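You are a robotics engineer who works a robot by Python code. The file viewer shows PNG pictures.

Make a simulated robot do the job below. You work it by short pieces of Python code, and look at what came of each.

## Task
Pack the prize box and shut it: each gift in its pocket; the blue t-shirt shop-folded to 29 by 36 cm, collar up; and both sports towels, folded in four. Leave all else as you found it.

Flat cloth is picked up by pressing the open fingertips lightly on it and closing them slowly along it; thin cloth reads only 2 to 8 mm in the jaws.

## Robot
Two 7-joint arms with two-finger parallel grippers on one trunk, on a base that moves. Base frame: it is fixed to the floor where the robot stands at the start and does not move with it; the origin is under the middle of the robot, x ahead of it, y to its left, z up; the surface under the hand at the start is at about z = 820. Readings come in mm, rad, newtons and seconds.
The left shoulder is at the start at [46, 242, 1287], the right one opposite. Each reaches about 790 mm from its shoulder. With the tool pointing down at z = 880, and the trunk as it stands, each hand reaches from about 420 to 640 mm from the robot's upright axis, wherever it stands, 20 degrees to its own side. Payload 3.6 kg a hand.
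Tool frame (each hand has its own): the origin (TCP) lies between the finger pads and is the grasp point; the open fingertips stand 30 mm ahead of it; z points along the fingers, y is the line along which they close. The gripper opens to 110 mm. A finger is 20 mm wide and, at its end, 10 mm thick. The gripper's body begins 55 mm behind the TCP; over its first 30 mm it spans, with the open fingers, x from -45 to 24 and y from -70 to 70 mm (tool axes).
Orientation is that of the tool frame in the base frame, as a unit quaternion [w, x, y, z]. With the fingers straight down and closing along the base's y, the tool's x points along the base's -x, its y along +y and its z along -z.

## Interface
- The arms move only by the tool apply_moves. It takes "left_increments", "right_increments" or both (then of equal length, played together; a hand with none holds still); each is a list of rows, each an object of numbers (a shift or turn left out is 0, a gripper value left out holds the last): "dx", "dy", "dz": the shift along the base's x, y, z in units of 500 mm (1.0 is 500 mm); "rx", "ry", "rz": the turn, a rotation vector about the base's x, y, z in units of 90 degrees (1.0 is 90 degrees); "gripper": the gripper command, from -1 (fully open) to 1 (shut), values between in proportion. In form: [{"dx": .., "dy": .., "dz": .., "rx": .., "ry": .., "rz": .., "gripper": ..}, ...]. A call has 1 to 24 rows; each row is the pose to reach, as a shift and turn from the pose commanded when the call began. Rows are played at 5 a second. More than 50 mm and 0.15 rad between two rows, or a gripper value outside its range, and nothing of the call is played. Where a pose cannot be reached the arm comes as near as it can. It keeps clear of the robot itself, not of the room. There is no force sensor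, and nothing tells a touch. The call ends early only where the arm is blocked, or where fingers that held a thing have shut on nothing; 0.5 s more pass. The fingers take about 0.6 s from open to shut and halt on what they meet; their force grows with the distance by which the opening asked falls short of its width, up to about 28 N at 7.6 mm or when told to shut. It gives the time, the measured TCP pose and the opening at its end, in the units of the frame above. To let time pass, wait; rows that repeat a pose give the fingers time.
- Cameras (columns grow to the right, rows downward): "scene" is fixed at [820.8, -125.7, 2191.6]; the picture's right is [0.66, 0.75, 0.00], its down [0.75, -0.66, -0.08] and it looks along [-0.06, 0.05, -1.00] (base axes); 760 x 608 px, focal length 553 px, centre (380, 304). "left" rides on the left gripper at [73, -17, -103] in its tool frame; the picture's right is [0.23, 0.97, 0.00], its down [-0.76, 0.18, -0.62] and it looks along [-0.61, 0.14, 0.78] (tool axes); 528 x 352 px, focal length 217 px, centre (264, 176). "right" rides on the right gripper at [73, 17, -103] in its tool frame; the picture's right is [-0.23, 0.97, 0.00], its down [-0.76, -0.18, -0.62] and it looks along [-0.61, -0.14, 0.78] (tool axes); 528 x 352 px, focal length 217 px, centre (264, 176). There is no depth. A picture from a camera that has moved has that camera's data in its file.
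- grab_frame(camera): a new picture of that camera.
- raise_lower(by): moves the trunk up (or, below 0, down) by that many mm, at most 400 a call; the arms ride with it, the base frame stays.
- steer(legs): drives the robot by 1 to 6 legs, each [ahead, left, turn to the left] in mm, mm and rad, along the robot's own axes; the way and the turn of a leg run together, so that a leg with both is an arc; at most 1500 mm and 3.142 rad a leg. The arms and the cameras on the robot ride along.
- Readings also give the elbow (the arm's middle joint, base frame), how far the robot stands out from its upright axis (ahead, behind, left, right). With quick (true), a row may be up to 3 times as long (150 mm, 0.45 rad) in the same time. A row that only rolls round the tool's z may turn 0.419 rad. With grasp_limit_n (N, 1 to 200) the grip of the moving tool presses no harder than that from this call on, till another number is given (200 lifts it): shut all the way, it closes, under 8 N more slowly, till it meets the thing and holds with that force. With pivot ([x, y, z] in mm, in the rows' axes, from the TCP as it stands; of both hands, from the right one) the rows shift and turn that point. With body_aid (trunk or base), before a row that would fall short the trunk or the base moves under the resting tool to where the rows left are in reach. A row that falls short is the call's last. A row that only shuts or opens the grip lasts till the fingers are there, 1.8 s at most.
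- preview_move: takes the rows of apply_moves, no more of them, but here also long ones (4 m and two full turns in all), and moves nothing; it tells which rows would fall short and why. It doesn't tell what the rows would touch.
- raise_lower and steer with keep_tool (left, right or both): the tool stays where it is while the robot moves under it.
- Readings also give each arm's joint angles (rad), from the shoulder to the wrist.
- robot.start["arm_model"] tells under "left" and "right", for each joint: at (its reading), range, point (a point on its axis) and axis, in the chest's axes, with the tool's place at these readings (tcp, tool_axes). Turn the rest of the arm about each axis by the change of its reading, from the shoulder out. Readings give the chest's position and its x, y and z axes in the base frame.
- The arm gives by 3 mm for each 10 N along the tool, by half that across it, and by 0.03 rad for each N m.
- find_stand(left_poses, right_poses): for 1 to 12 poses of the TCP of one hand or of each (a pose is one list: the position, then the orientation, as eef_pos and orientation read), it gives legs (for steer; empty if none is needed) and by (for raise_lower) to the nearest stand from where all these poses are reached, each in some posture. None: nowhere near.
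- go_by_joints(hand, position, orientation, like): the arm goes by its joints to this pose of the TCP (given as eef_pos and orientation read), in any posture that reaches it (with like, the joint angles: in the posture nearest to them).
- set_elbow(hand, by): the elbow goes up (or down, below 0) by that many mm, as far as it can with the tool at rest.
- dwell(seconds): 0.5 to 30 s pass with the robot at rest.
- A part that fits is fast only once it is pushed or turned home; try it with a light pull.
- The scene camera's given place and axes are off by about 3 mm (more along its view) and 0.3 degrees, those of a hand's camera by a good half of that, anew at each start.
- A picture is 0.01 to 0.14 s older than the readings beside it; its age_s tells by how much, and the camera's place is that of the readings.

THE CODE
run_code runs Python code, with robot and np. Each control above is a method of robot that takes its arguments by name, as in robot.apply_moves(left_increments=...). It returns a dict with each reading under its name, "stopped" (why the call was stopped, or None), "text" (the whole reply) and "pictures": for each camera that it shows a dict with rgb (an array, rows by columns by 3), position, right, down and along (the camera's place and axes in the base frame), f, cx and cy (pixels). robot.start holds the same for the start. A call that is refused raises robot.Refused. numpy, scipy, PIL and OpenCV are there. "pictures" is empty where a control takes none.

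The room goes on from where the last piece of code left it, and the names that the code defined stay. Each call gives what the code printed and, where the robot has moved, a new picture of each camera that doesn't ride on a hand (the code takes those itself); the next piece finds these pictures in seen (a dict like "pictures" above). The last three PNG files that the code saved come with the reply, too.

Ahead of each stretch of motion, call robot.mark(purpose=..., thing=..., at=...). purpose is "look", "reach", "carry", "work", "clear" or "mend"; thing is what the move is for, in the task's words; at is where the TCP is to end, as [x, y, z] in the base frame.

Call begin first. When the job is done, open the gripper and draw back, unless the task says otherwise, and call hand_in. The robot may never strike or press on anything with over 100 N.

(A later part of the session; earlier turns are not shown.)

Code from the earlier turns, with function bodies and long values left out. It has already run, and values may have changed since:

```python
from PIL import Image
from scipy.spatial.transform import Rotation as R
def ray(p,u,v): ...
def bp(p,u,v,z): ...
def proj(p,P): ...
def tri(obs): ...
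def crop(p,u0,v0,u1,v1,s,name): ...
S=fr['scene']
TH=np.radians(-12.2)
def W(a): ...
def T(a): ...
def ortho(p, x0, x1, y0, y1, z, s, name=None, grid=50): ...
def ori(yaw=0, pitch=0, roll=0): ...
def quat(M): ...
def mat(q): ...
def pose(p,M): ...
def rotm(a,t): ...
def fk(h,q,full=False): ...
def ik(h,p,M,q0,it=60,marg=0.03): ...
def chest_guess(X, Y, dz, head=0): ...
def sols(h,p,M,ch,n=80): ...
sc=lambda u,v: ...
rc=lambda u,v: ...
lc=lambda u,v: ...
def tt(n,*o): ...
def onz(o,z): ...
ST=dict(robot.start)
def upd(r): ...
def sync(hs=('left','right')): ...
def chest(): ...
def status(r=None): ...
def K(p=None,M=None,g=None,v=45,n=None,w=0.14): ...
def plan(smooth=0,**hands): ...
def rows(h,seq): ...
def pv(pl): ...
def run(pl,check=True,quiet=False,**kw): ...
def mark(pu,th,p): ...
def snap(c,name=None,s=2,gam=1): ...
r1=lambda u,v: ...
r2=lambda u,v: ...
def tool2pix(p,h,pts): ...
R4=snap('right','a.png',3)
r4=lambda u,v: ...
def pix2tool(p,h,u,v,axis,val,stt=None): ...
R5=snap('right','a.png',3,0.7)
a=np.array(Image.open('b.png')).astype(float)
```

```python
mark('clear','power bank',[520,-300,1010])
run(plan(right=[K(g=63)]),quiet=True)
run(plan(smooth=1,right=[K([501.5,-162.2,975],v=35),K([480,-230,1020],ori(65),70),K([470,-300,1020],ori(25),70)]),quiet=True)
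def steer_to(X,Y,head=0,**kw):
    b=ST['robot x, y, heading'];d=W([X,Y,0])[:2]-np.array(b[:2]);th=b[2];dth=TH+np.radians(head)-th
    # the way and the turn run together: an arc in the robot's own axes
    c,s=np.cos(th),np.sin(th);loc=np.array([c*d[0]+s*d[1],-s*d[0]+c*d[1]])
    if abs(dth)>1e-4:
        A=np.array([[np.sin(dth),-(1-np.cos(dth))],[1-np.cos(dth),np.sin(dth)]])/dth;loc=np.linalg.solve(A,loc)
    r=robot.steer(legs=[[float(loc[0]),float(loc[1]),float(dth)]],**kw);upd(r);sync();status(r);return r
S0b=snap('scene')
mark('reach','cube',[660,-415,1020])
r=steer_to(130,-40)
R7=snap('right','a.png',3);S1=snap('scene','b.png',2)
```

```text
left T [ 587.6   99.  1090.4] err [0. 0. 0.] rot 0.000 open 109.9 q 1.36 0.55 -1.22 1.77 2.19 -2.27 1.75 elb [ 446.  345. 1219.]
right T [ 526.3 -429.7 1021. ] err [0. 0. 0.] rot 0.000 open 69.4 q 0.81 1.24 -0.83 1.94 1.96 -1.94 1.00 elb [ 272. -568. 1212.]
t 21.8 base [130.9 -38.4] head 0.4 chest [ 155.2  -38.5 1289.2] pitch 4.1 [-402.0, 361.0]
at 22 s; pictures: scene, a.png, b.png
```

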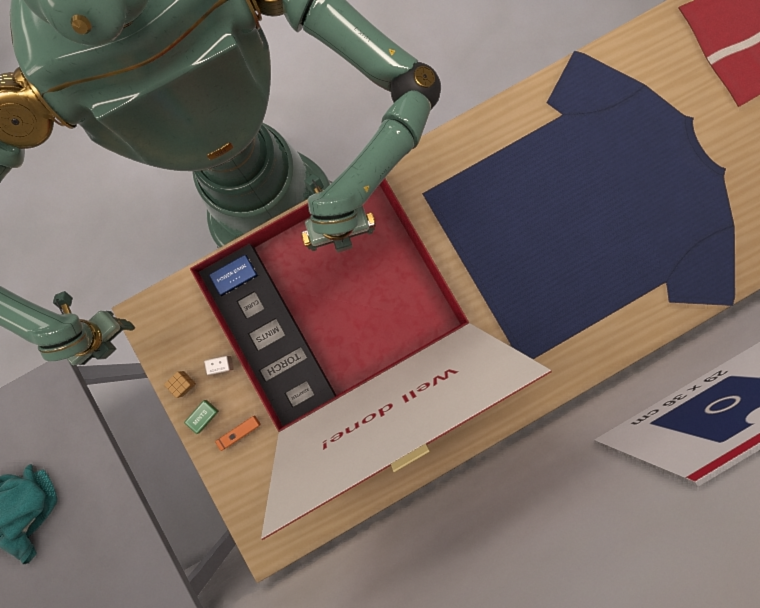

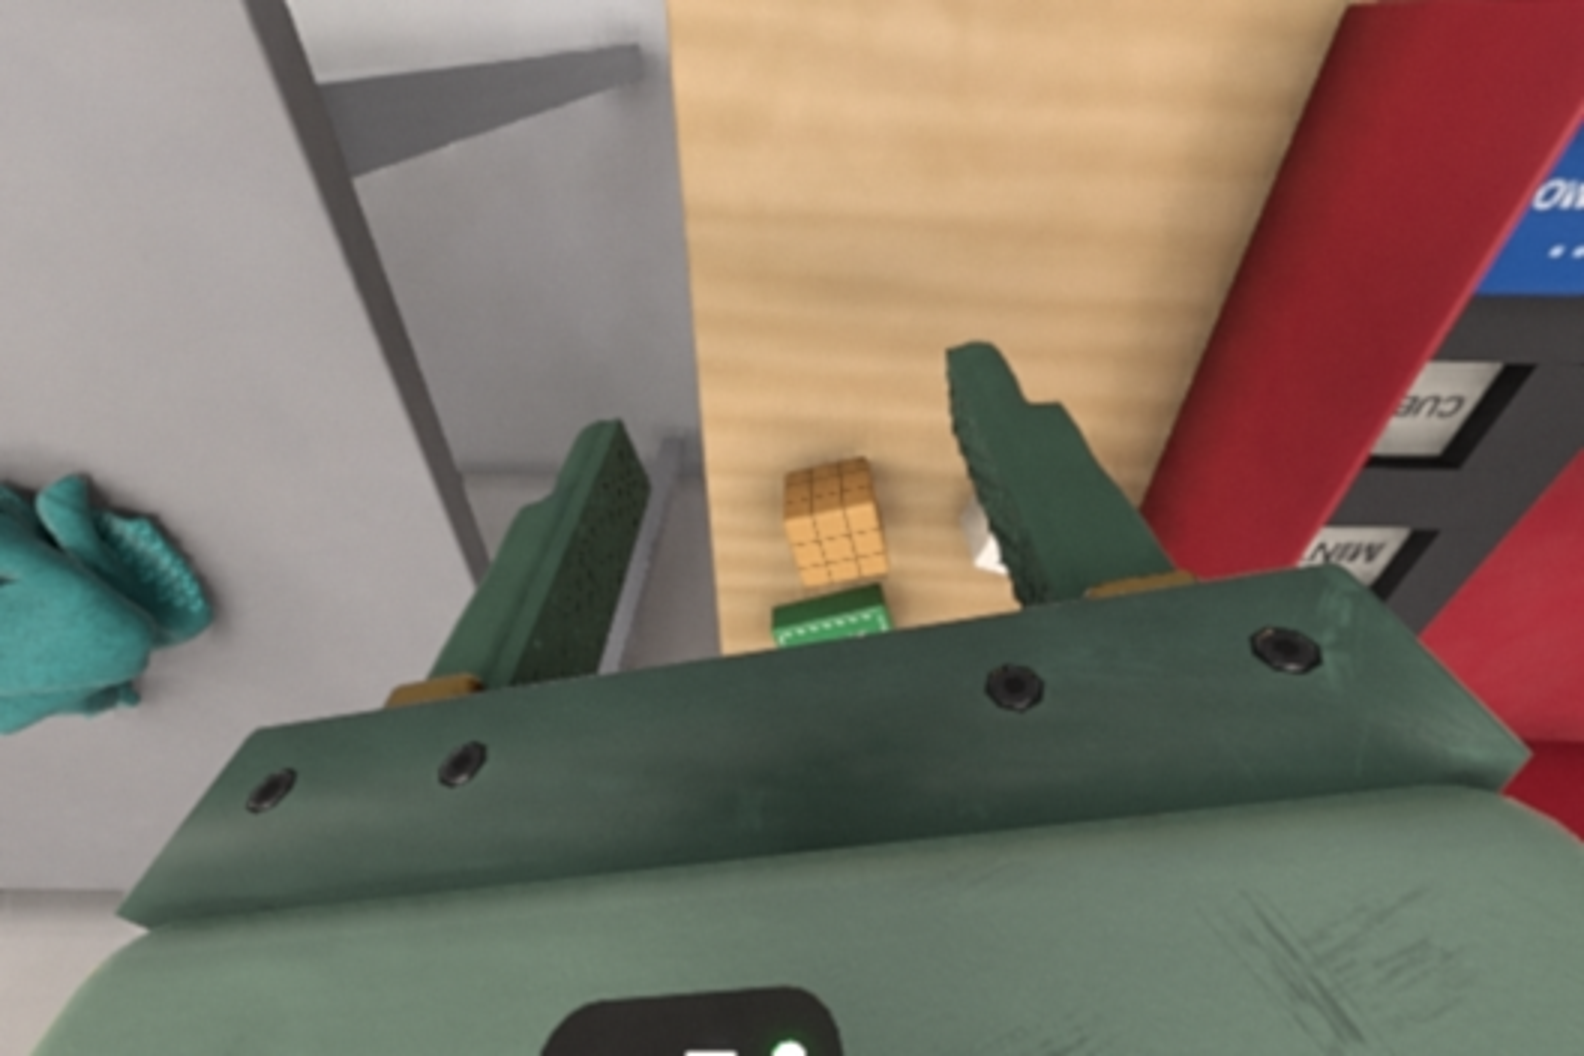

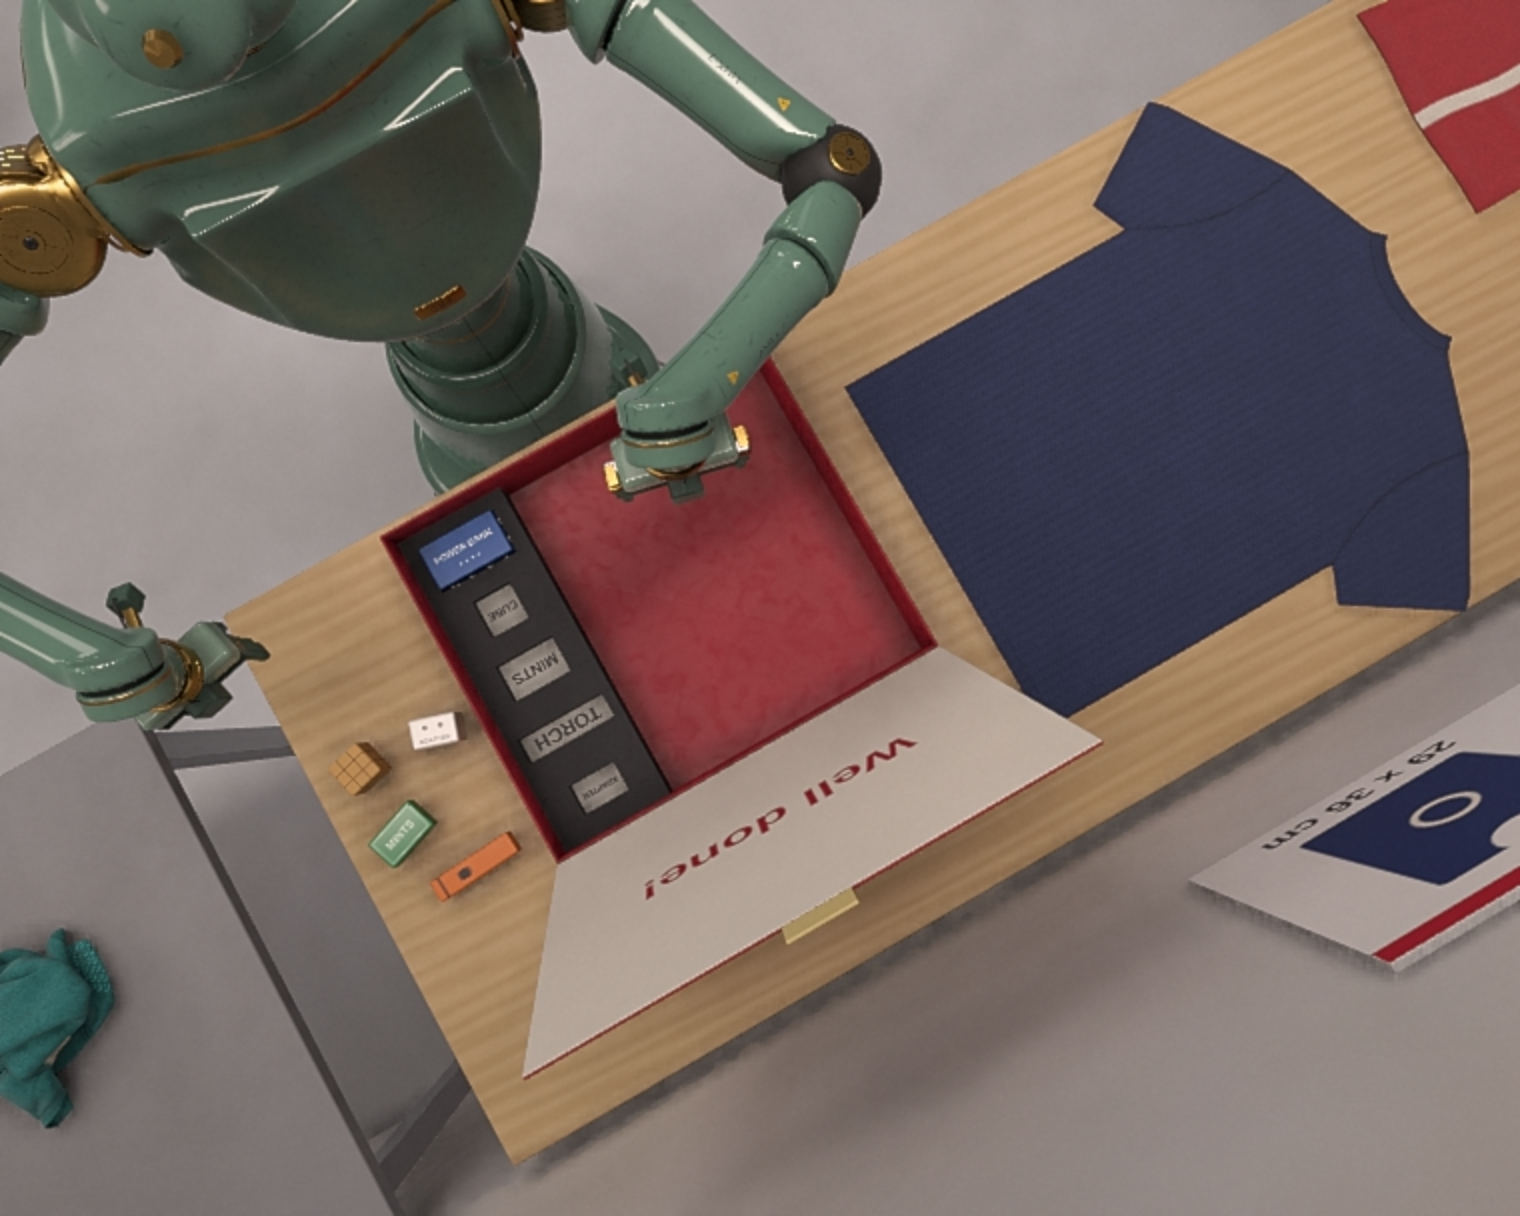

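```python
def inrobot(p,b):
    Rz=R.from_euler('z',b[2]).as_matrix();q=dict(p)
    q['position']=Rz.T@(np.array(p['position'])-[b[0],b[1],0])
    for k in('right','down','along'):q[k]=Rz.T@np.array(p[k])
    return q
Sa=inrobot(S,[-0.5,-1.5,-0.002]);Sb=inrobot(S,ST['robot x, y, heading'])
print('badge',tri([(Sa,439/2,171/2),(Sb,440/2,301/2)]))
print('hl',tri([(Sa,213/2,96/2),(Sb,197/2,238/2)]))
r7=lambda u,v:(R7,u/3,v/3)
def rect(P):
    P=np.array(P)[:,:2];c=P.mean(0);a=(P[1]-P[0]+P[2]-P[3])/2;b=(P[3]-P[0]+P[2]-P[1])/2
    ya=np.degrees(np.arctan2(a[1],a[0]));yb=np.degrees(np.arctan2(b[1],b[0]))
    return 'c %s a %.1f @%.1f b %.1f @%.1f'%(c,np.linalg.norm(a),ya,np.linalg.norm(b),yb)
for z in (866,870):
  print('cube',z,rect([onz(r7(*a),z) for a in [(784,519),(805,586),(887,572),(876,502)]]),'|',rect([onz(r1(*a),z) for a in [(565,474),(582,552),(676,550),(665,469)]]))
for z in (848,852,856):
  print('mints',z,rect([onz(r1(*a),z) for a in [(558,600),(578,650),(692,641),(681,588)]]),'|',rect([onz(sc(*a),z) for a in [(267,1096),(340,1165),(458,1025),(386,958)]]))
for z in (862,866):
  print('adapter',z,rect([onz(r1(*a),z) for a in [(805,508),(769,554),(862,599),(900,554)]]),'|',rect([onz(sc(*a),z) for a in [(385,727),(402,811),(536,783),(520,696)]]))
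for z in (848,852):
  print('torch',z,rect([onz(sc(*a),z) for a in [(450,1213),(483,1267),(715,1108),(680,1055)]]))
print('cube scene',rect([onz(sc(*a),868) for a in [(148,870),(222,949),(300,868),(230,790)]]))
for y in(0,90):
  print(robot.find_stand(right_poses=[pose([840,-355,870],ori(90)),pose([750,-165,1000],ori(90)),pose([830,-165,930],ori(0,10))])['text'])
pv(plan(right=[K([840,-355,870],ori(90))]));pv(plan(right=[K([757,-405,870],ori(108))]));pv(plan(right=[K([662,-415,870],ori(12))]));pv(plan(right=[K([750,-165,990],ori(90))]));pv(plan(right=[K([830,-165,990],ori(0,15))]))
```

```text
badge (array([ 149.7,   -5. , 1007.4]), [array([-0.6, -0.3]), array([0.5, 0.3])])
hl (array([ 132.7, -134.3, 1291. ]), [array([-0.9, -0.5]), array([0.8, 0.5])])
cube 866 c [ 670.5 -406.1] a 47.6 @12.4 b 45.8 @102.9 | c [ 670.8 -408. ] a 47.6 @10.7 b 46.5 @104.4
cube 870 c [ 667.1 -406.5] a 46.9 @12.4 b 45.1 @102.9 | c [ 667.6 -407.4] a 46.8 @10.7 b 45.8 @104.4
mints 848 c [ 765.4 -404.4] a 43.8 @14.9 b 71.5 @109.0 | c [ 760.3 -404.7] a 40.0 @18.5 b 71.5 @110.6
mints 852 c [ 760.9 -403.9] a 43.1 @14.9 b 70.4 @109.0 | c [ 760.5 -403.3] a 39.9 @18.5 b 71.3 @110.6
mints 856 c [ 756.5 -403.3] a 42.4 @14.9 b 69.3 @109.0 | c [ 760.7 -402. ] a 39.7 @18.5 b 71.1 @110.6
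adapter 862 c [ 679.  -301.2] a 35.4 @-17.9 b 58.1 @69.9 | c [ 673.6 -309.5] a 34.6 @-17.1 b 54.5 @73.0
adapter 866 c [ 675.7 -302.3] a 34.9 @-17.9 b 57.1 @69.9 | c [ 674.1 -308.4] a 34.5 @-17.1 b 54.4 @73.0
torch 848 c [ 837.9 -346.9] a 25.2 @4.3 b 110.0 @95.0
torch 852 c [ 837.8 -345.7] a 25.2 @4.3 b 109.7 @95.0
cube scene c [ 668.4 -410.3] a 42.5 @14.2 b 44.0 @106.4
legs: [[75.0, 0.0, 0.0], [0.0, 0.0, 0.262]]
by: -200.0
legs: [[75.0, 0.0, 0.0], [0.0, 0.0, 0.262]]
by: -200.0
PREVIEW 10 [0 1 2 3 4 5 6 7 8 9] right hand would fall short: row 7, 8, 9, 10 (row 7: the arm is stretched; short by 4.0 mm and 0.017 rad; the last pose is in reach with the trunk moved by -350.0 mm; with body_aid the robot looks for a place from which the rows are in reach)
PREVIEW 12 [ 0  1  2  3  4  5  6  7  8  9 10 11] right hand would fall short: row 11, 12 (row 11: the arm is stretched; short by 13.0 mm and 0.07 rad; the last pose is in reach with the trunk moved by -150.0 mm; with body_aid the robot looks for a place from which the rows are in reach)
PREVIEW 9 [0 1 2 3 4 5 6 7 8] right hand would fall short: row 9 (row 9: the arm is stretched; short by 31.0 mm and 0.017 rad; the last pose is in reach with the trunk moved by -100.0 mm; with body_aid the robot looks for a place from which the rows are in reach)
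at 22 s; pictures: scene
```

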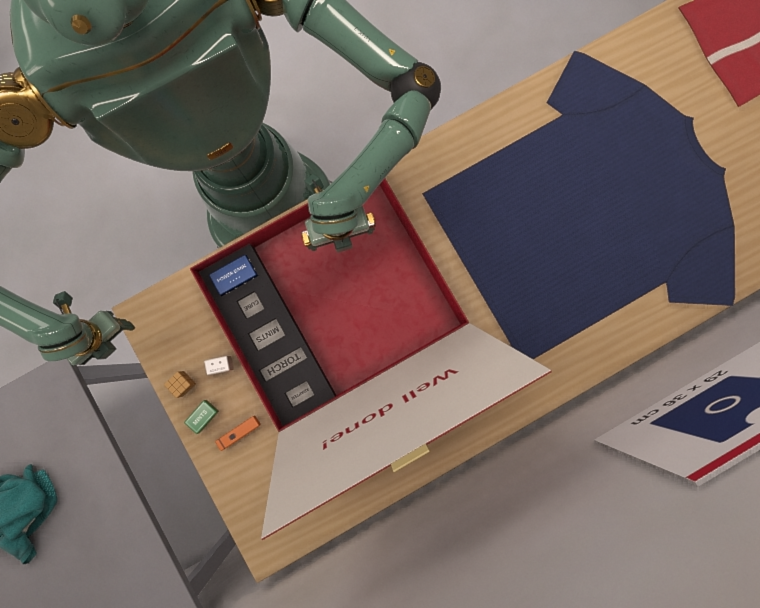

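```python
mark('reach','cube',[667,-407,876])
run(plan(smooth=1,right=[K([655,-408,965],ori(13),72),K([667,-407,915],ori(13),72,v=30)]))
R8=snap('right','a.png',3)
ortho(R8,620,720,-460,-360,870,8,'b.png',10)
```

```text
left T [ 588.    99.3 1090.1] err [ 0.3  0.3 -0.3] rot 0.003 open 109.9 q 1.36 0.55 -1.22 1.77 2.19 -2.27 1.75 elb [ 445.  345. 1219.]
right T [ 667.7 -406.9  914.7] err [ 0.7  0.1 -0.3] rot 0.007 open 72.6 q 0.94 0.68 -0.87 1.12 1.59 -1.83 0.62 elb [ 384. -459. 1137.]
t 23.4 base [130.7 -38.4] head 0.4 chest [ 155.9  -38.3 1288.8] pitch 4.1 [-402.0, 361.0]
at 23 s; pictures: scene, a.png, b.png
```

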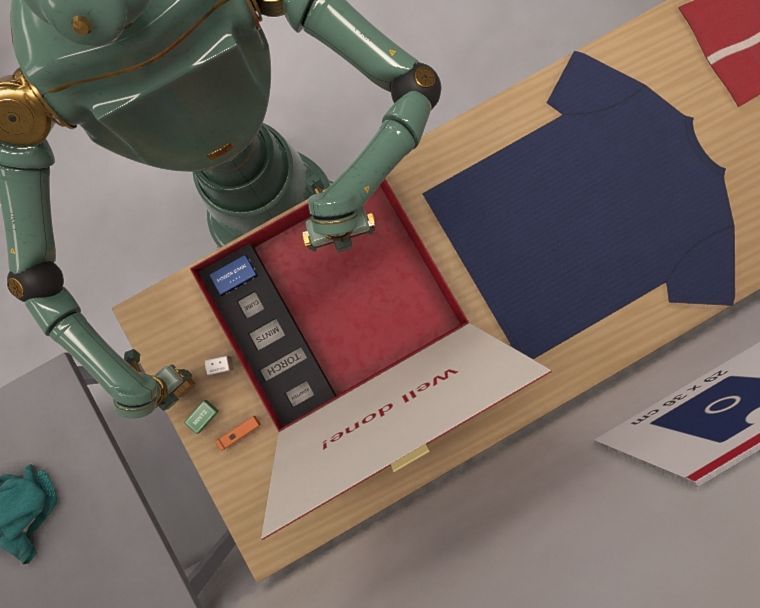

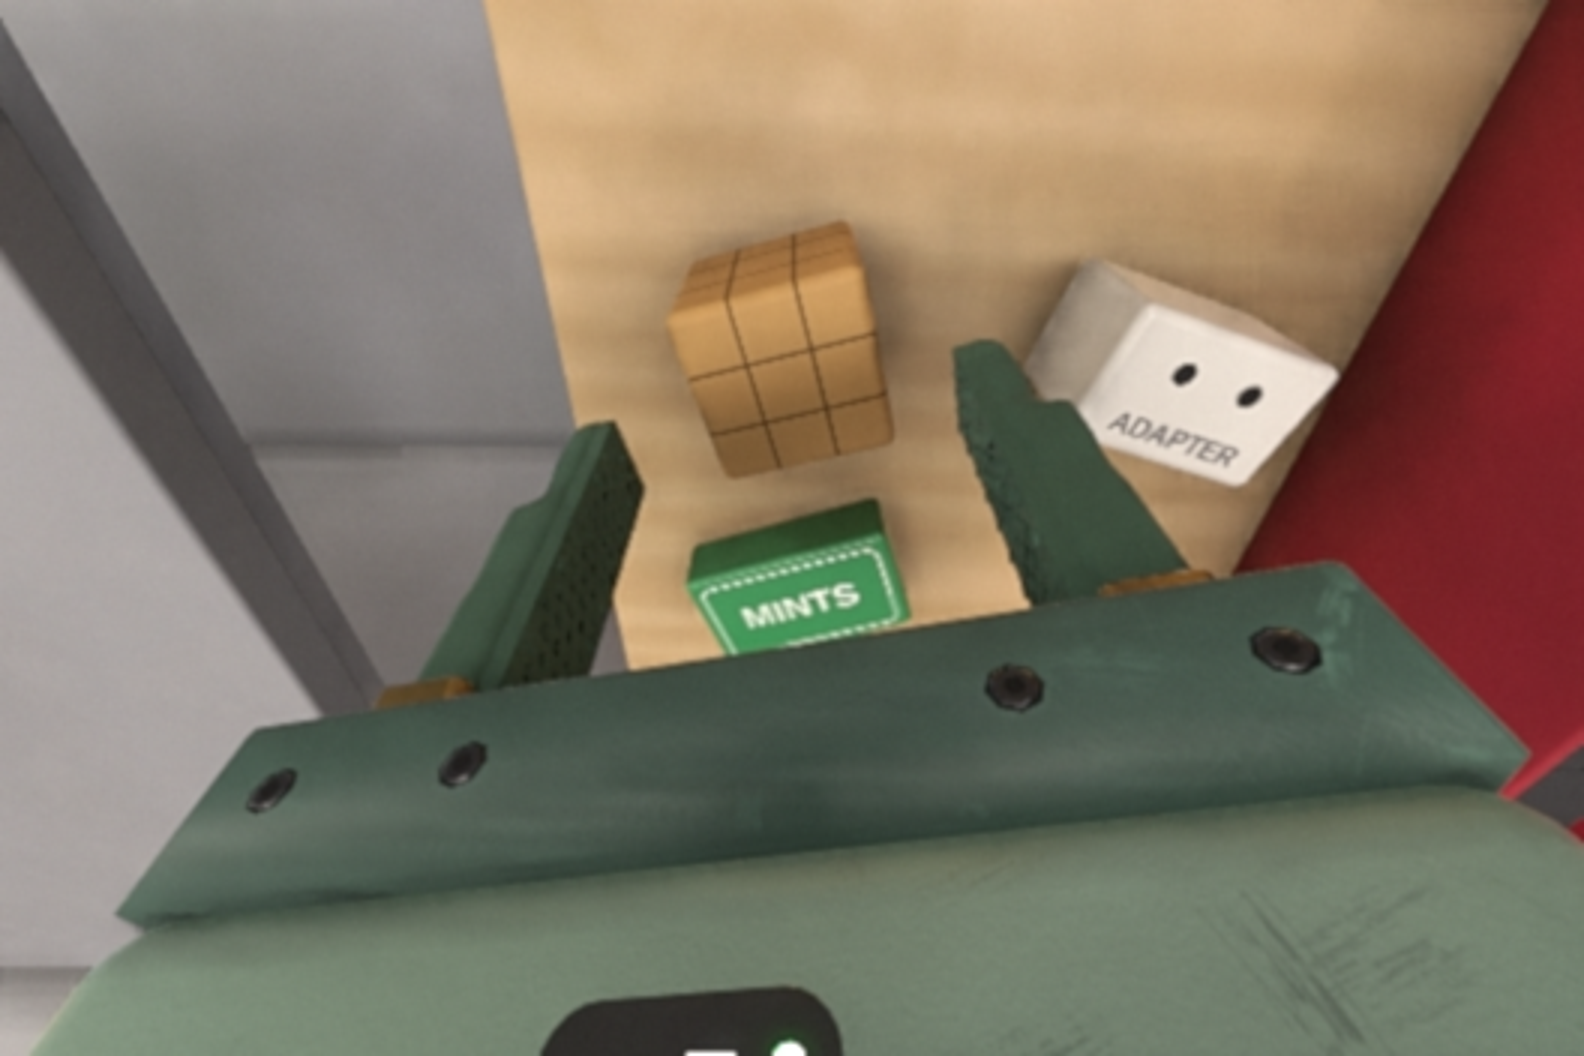

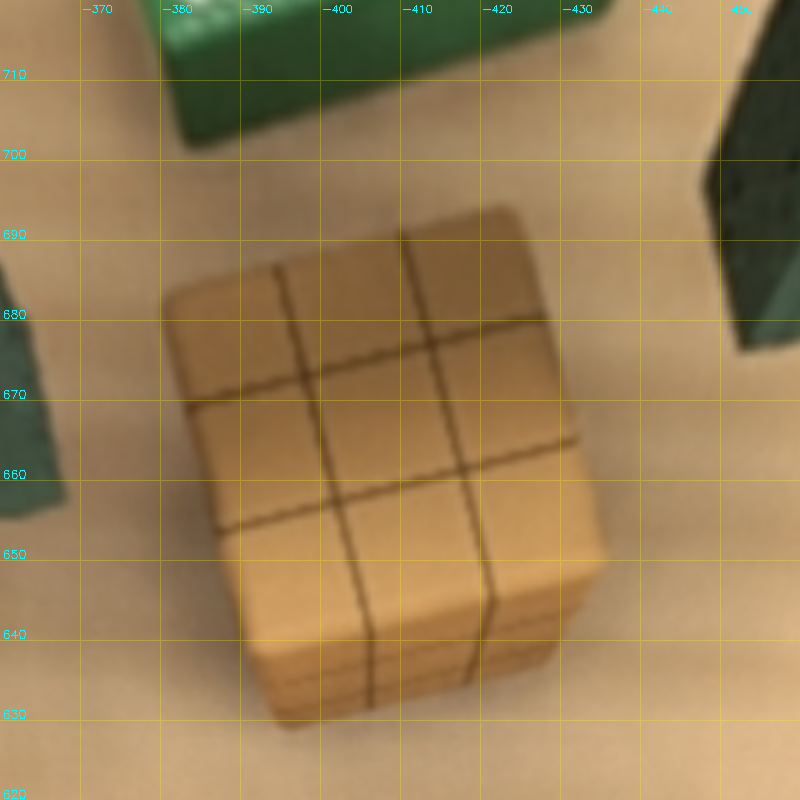

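```python
run(plan(right=[K([667,-406.8,876],ori(14.2),62,v=20)]),quiet=True)
run(plan(right=[K(g=0)]))
assert 40<ST['right_opening']<50
mark('carry','cube',[584,-164,923])
run(plan(smooth=1,right=[K([665,-405,950],ori(13),v=40),K([650,-360,1000],ori(10)),K([592,-195,1002],ori(2)),K([584,-164,975],ori(0)),K([584,-164,948],v=20)]))
R9=snap('right','a.png',3,0.7)
def bright(n,k=1.8):
    a=np.array(Image.open(n)).astype(float);Image.fromarray(np.clip(255*(a/255)**(1/k),0,255).astype(np.uint8)).save(n)
ortho(R9,530,660,-230,-100,883,7,'b.png',10);bright('b.png',1.5)
ortho(R9,530,660,-230,-100,942,7,'c.png',10)
```

```text
left T [ 587.7   99.4 1090.1] err [ 0.   0.4 -0.3] rot 0.003 open 109.9 q 1.36 0.55 -1.22 1.77 2.19 -2.27 1.75 elb [ 445.  345. 1219.]
right T [ 667.4 -406.9  875.9] err [ 0.4 -0.1 -0.1] rot 0.005 open 45.1 q 0.91 0.63 -0.88 1.00 1.51 -1.71 0.49 elb [ 387. -444. 1124.]
t 25.1 base [130.7 -38.4] head 0.4 chest [ 155.5  -38.2 1288.8] pitch 4.1 [-402.0, 361.0]
left T [ 587.9   99.4 1090.1] err [ 0.2  0.4 -0.3] rot 0.003 open 109.9 q 1.36 0.55 -1.22 1.77 2.19 -2.27 1.75 elb [ 445.  345. 1219.]
right T [ 583.8 -163.6  947.6] err [-0.2  0.4 -0.4] rot 0.003 open 45.1 q 1.00 0.48 -1.18 1.66 1.71 -2.05 1.73 elb [ 415. -399. 1125.]
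t 27.8 base [130.7 -38.4] head 0.4 chest [ 155.8  -38.2 1289.1] pitch 4.1 [-402.0, 361.0]
at 28 s; pictures: scene, a.png, b.png, c.png
```

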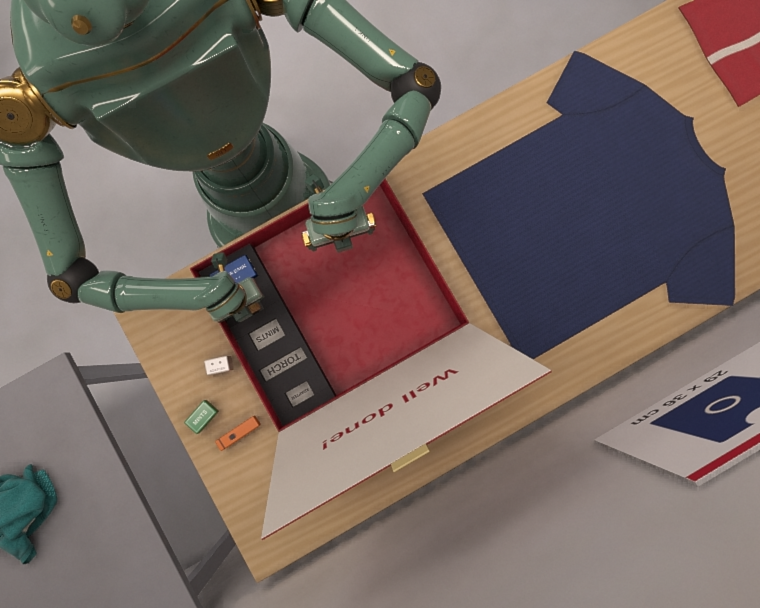

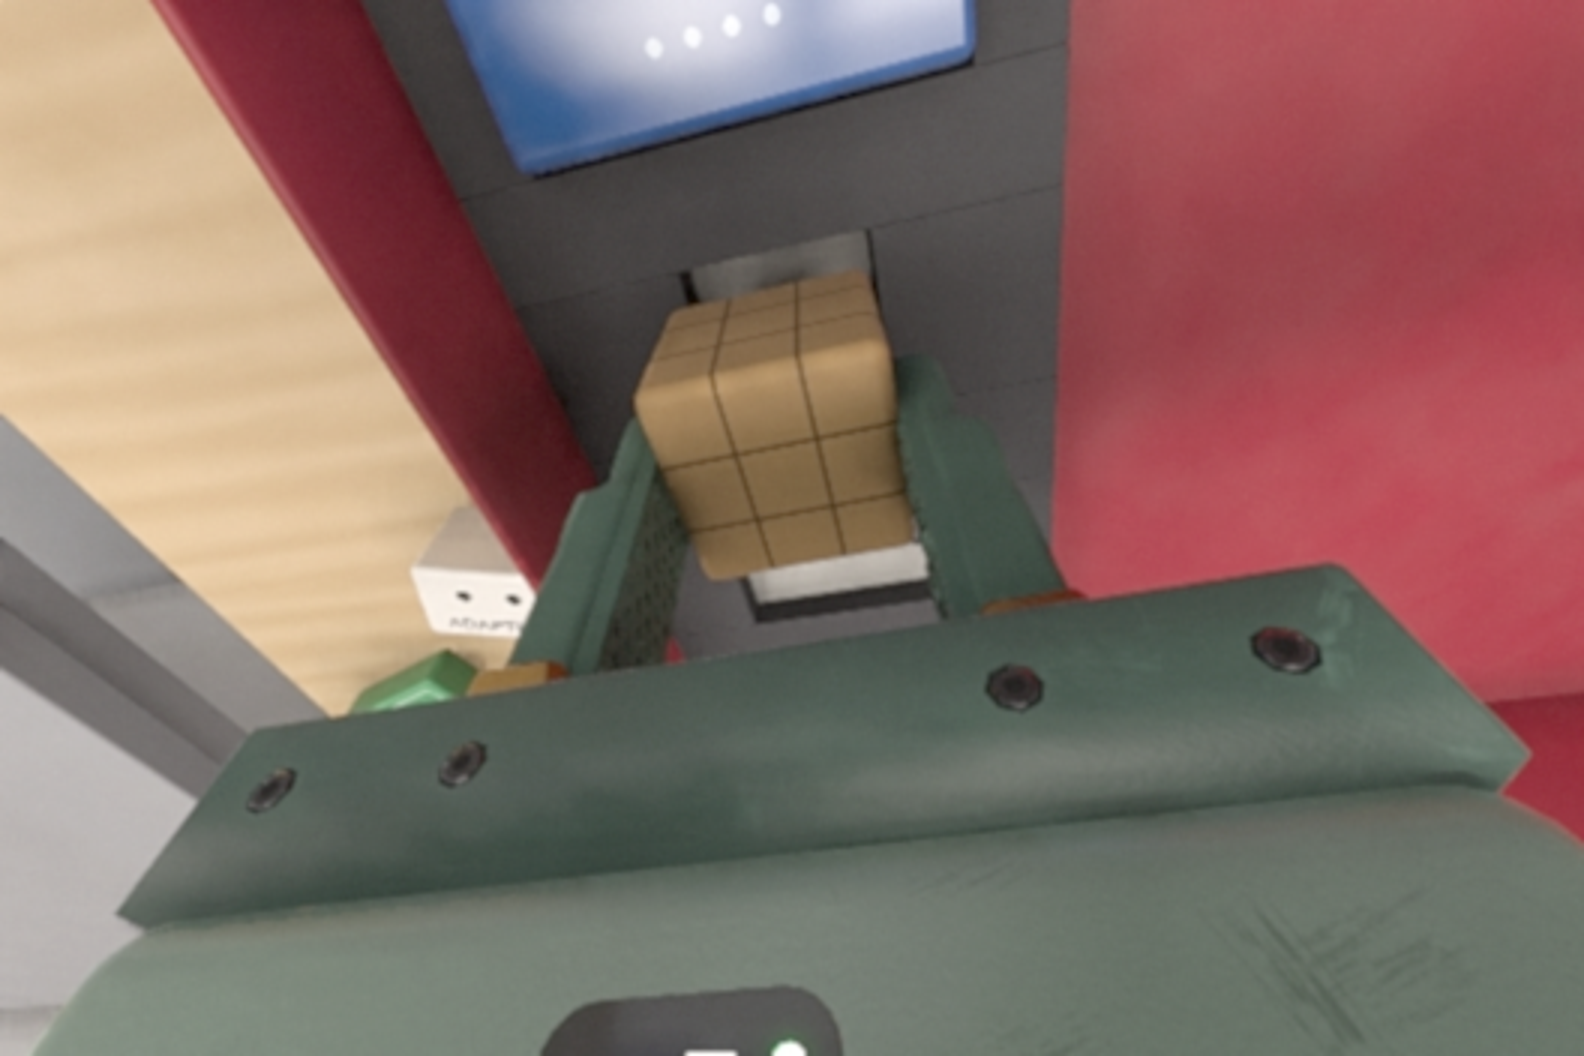

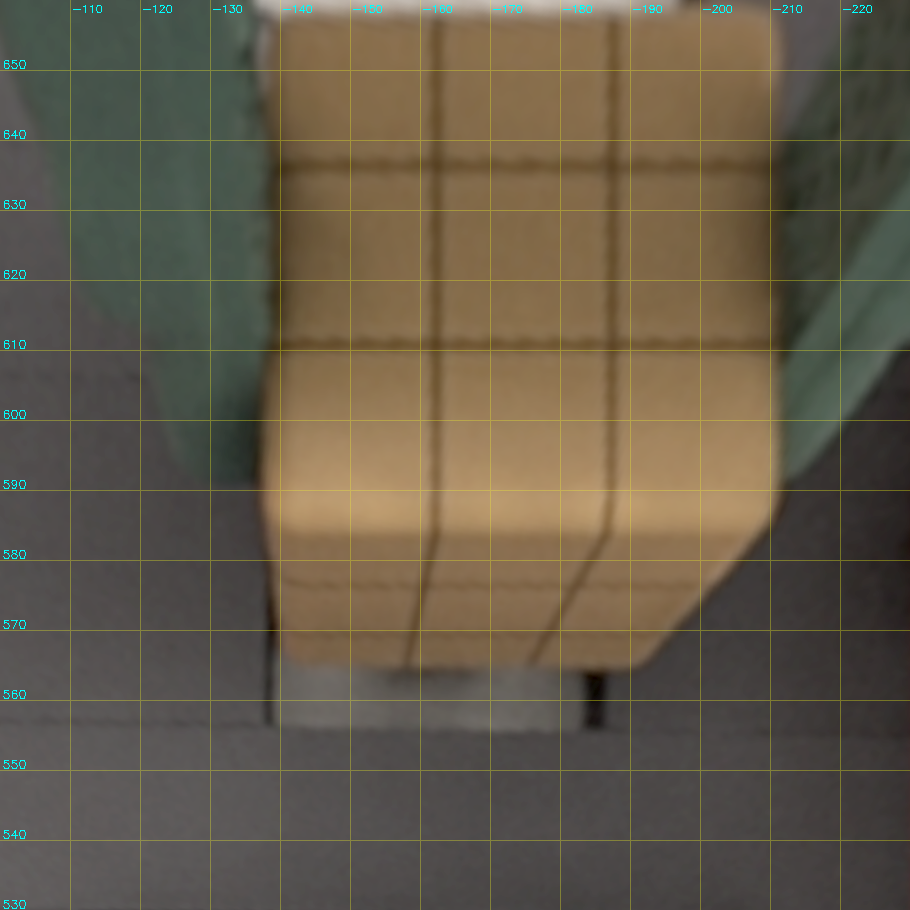

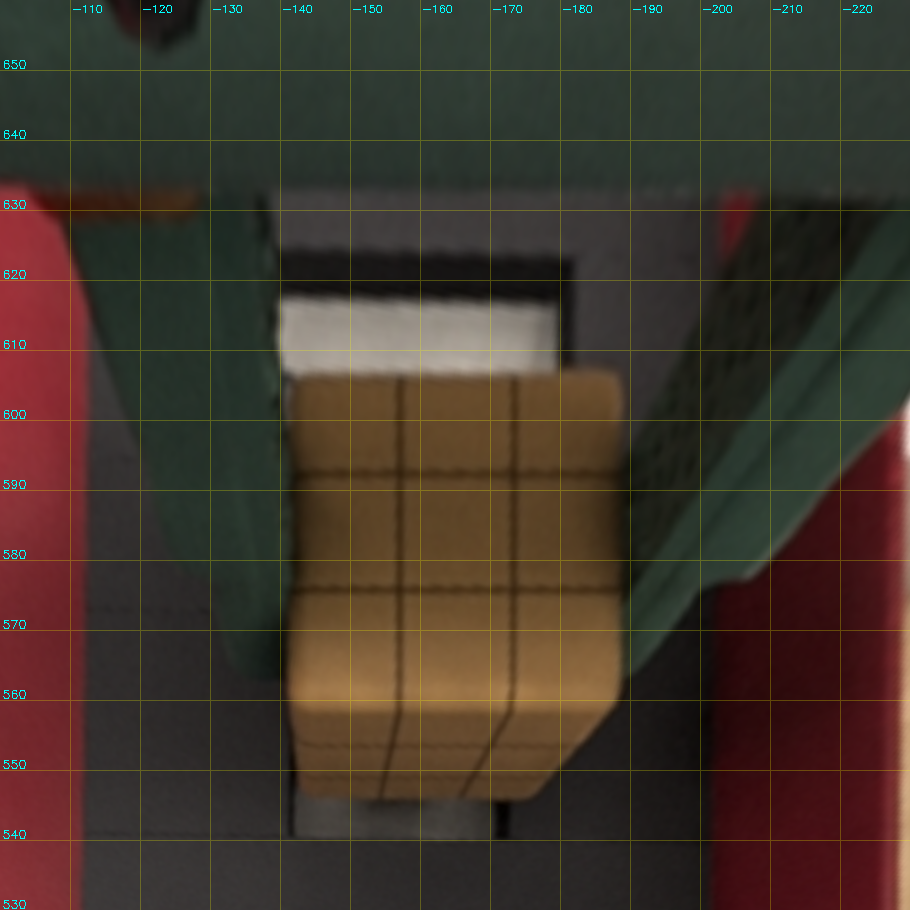

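```python
run(plan(right=[K([582.9,-161.6,938],ori(-0.8),v=10),K([582.9,-161.6,921.5],v=8)]))
R10=snap('right','a.png',3,0.7)
```

```text
left T [ 587.9   99.4 1090. ] err [ 0.2  0.4 -0.4] rot 0.003 open 109.9 q 1.36 0.55 -1.22 1.77 2.19 -2.27 1.75 elb [ 445.  345. 1219.]
right T [ 582.8 -161.   921. ] err [-0.1  0.6 -0.5] rot 0.003 open 45.1 q 0.95 0.46 -1.18 1.61 1.62 -1.99 1.68 elb [ 408. -394. 1112.]
t 29.2 base [130.7 -38.4] head 0.4 chest [ 155.8  -38.2 1289.1] pitch 4.1 [-402.0, 361.0]
at 29 s; pictures: scene, a.png
```

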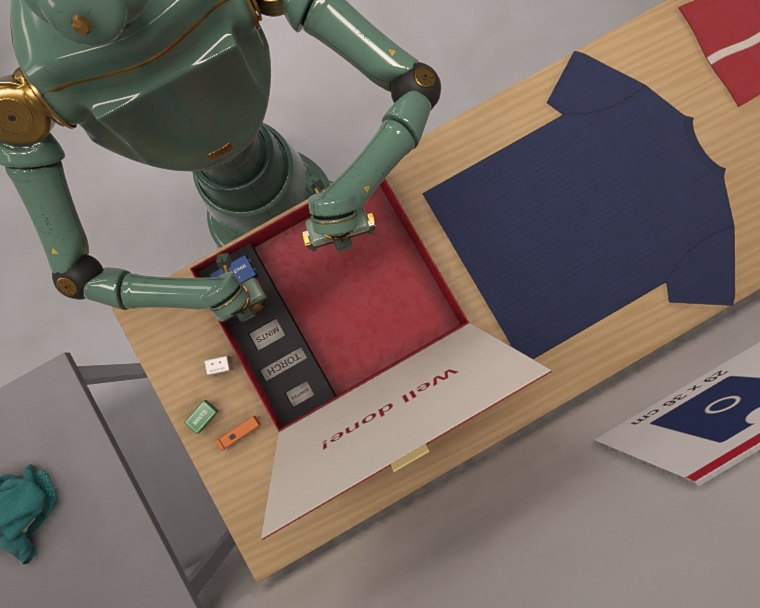

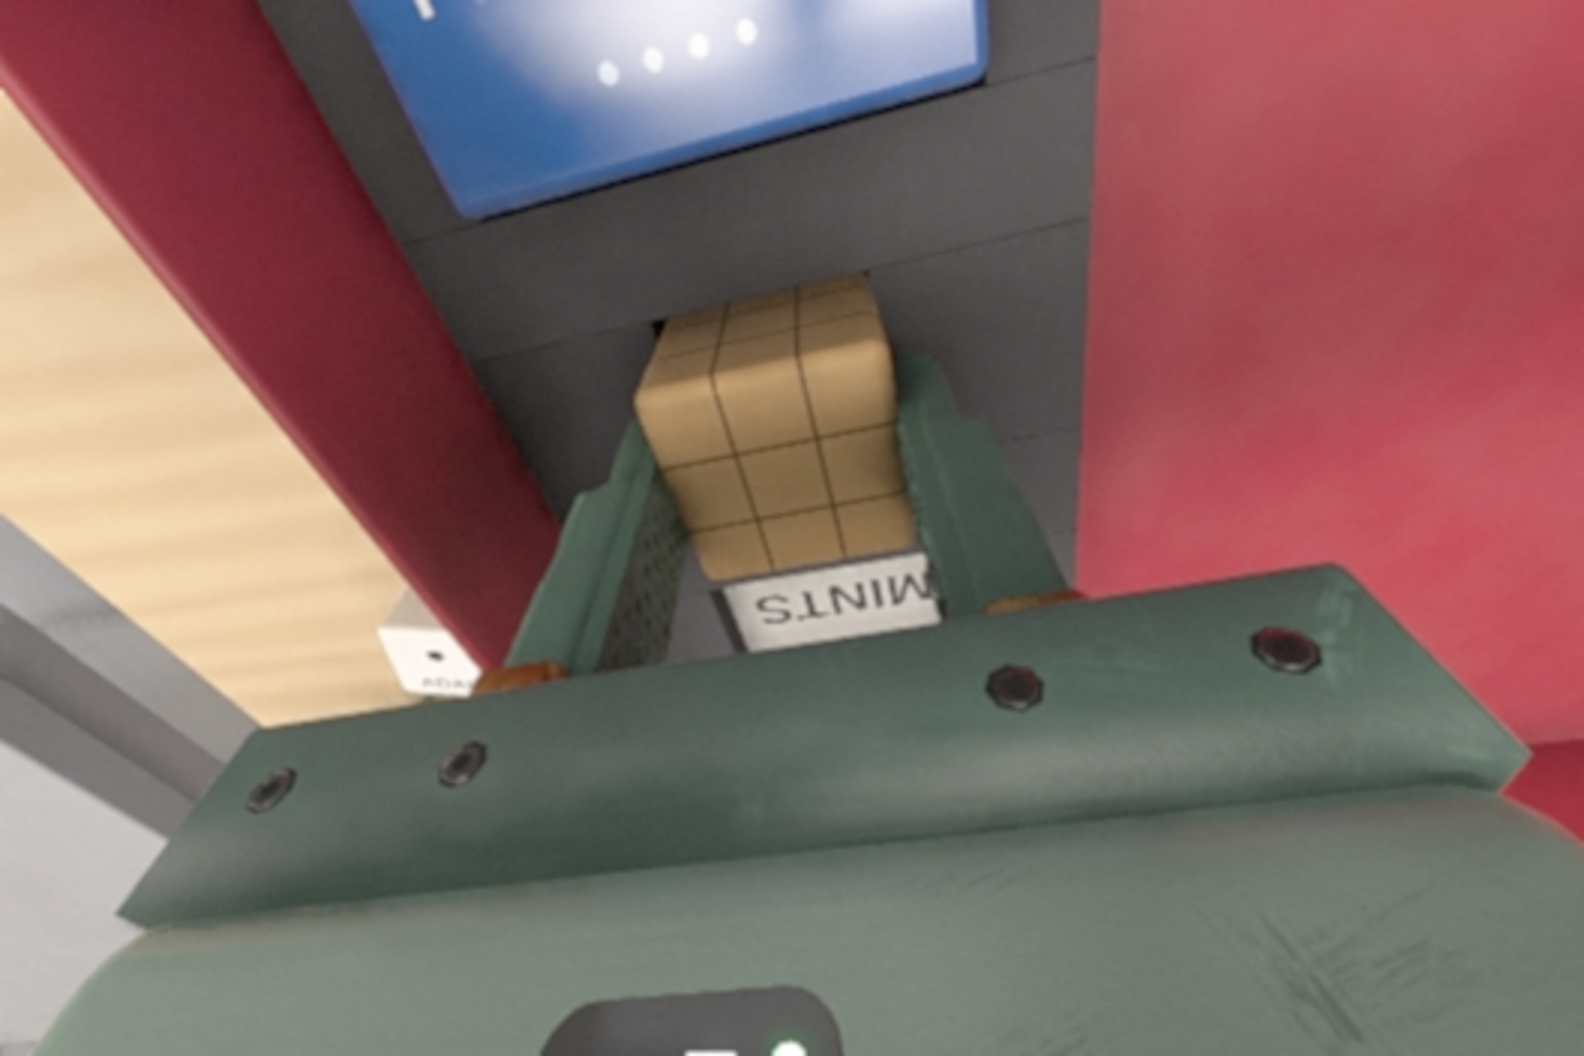

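```python
mark('clear','cube',[660,-330,1000])
run(plan(right=[K(g=58)]),quiet=True)
run(plan(smooth=1,right=[K([584,-162,975],v=35),K([610,-220,1003],ori(6),75),K([690,-370,1000],ori(19),92)]),quiet=True)
mark('reach','mints',[760,-402,872])
r=robot.raise_lower(by=-170,keep_tool='both');upd(r);sync();status(r);print(ST['stands out'],ST['chest axes'])
S2=snap('scene','b.png',2);R11=snap('right','a.png',3)
```

```text
left T [ 587.8   99.8 1090.3] err [0. 0. 0.] rot 0.000 open 109.9 q 2.00 0.59 -1.31 1.84 2.77 -2.40 2.00 elb [ 490.  356. 1185.]
right T [ 690.6 -369.9 1000. ] err [0. 0. 0.] rot 0.000 open 91.8 q 1.60 0.85 -1.06 1.50 2.42 -2.52 1.26 elb [ 450. -497. 1091.]
t 35.0 base [130.7 -38.4] head 0.4 chest [ 206.6  -38.  1121.4] pitch 12.3 [-232.0, 531.0]
[610.0, 270.0, 460.0, 530.0] [[0.9556, -0.2037, -0.213], [0.2085, 0.978, 0.0001], [0.2083, -0.0445, 0.9771]]
at 35 s; pictures: scene, b.png, a.png
```

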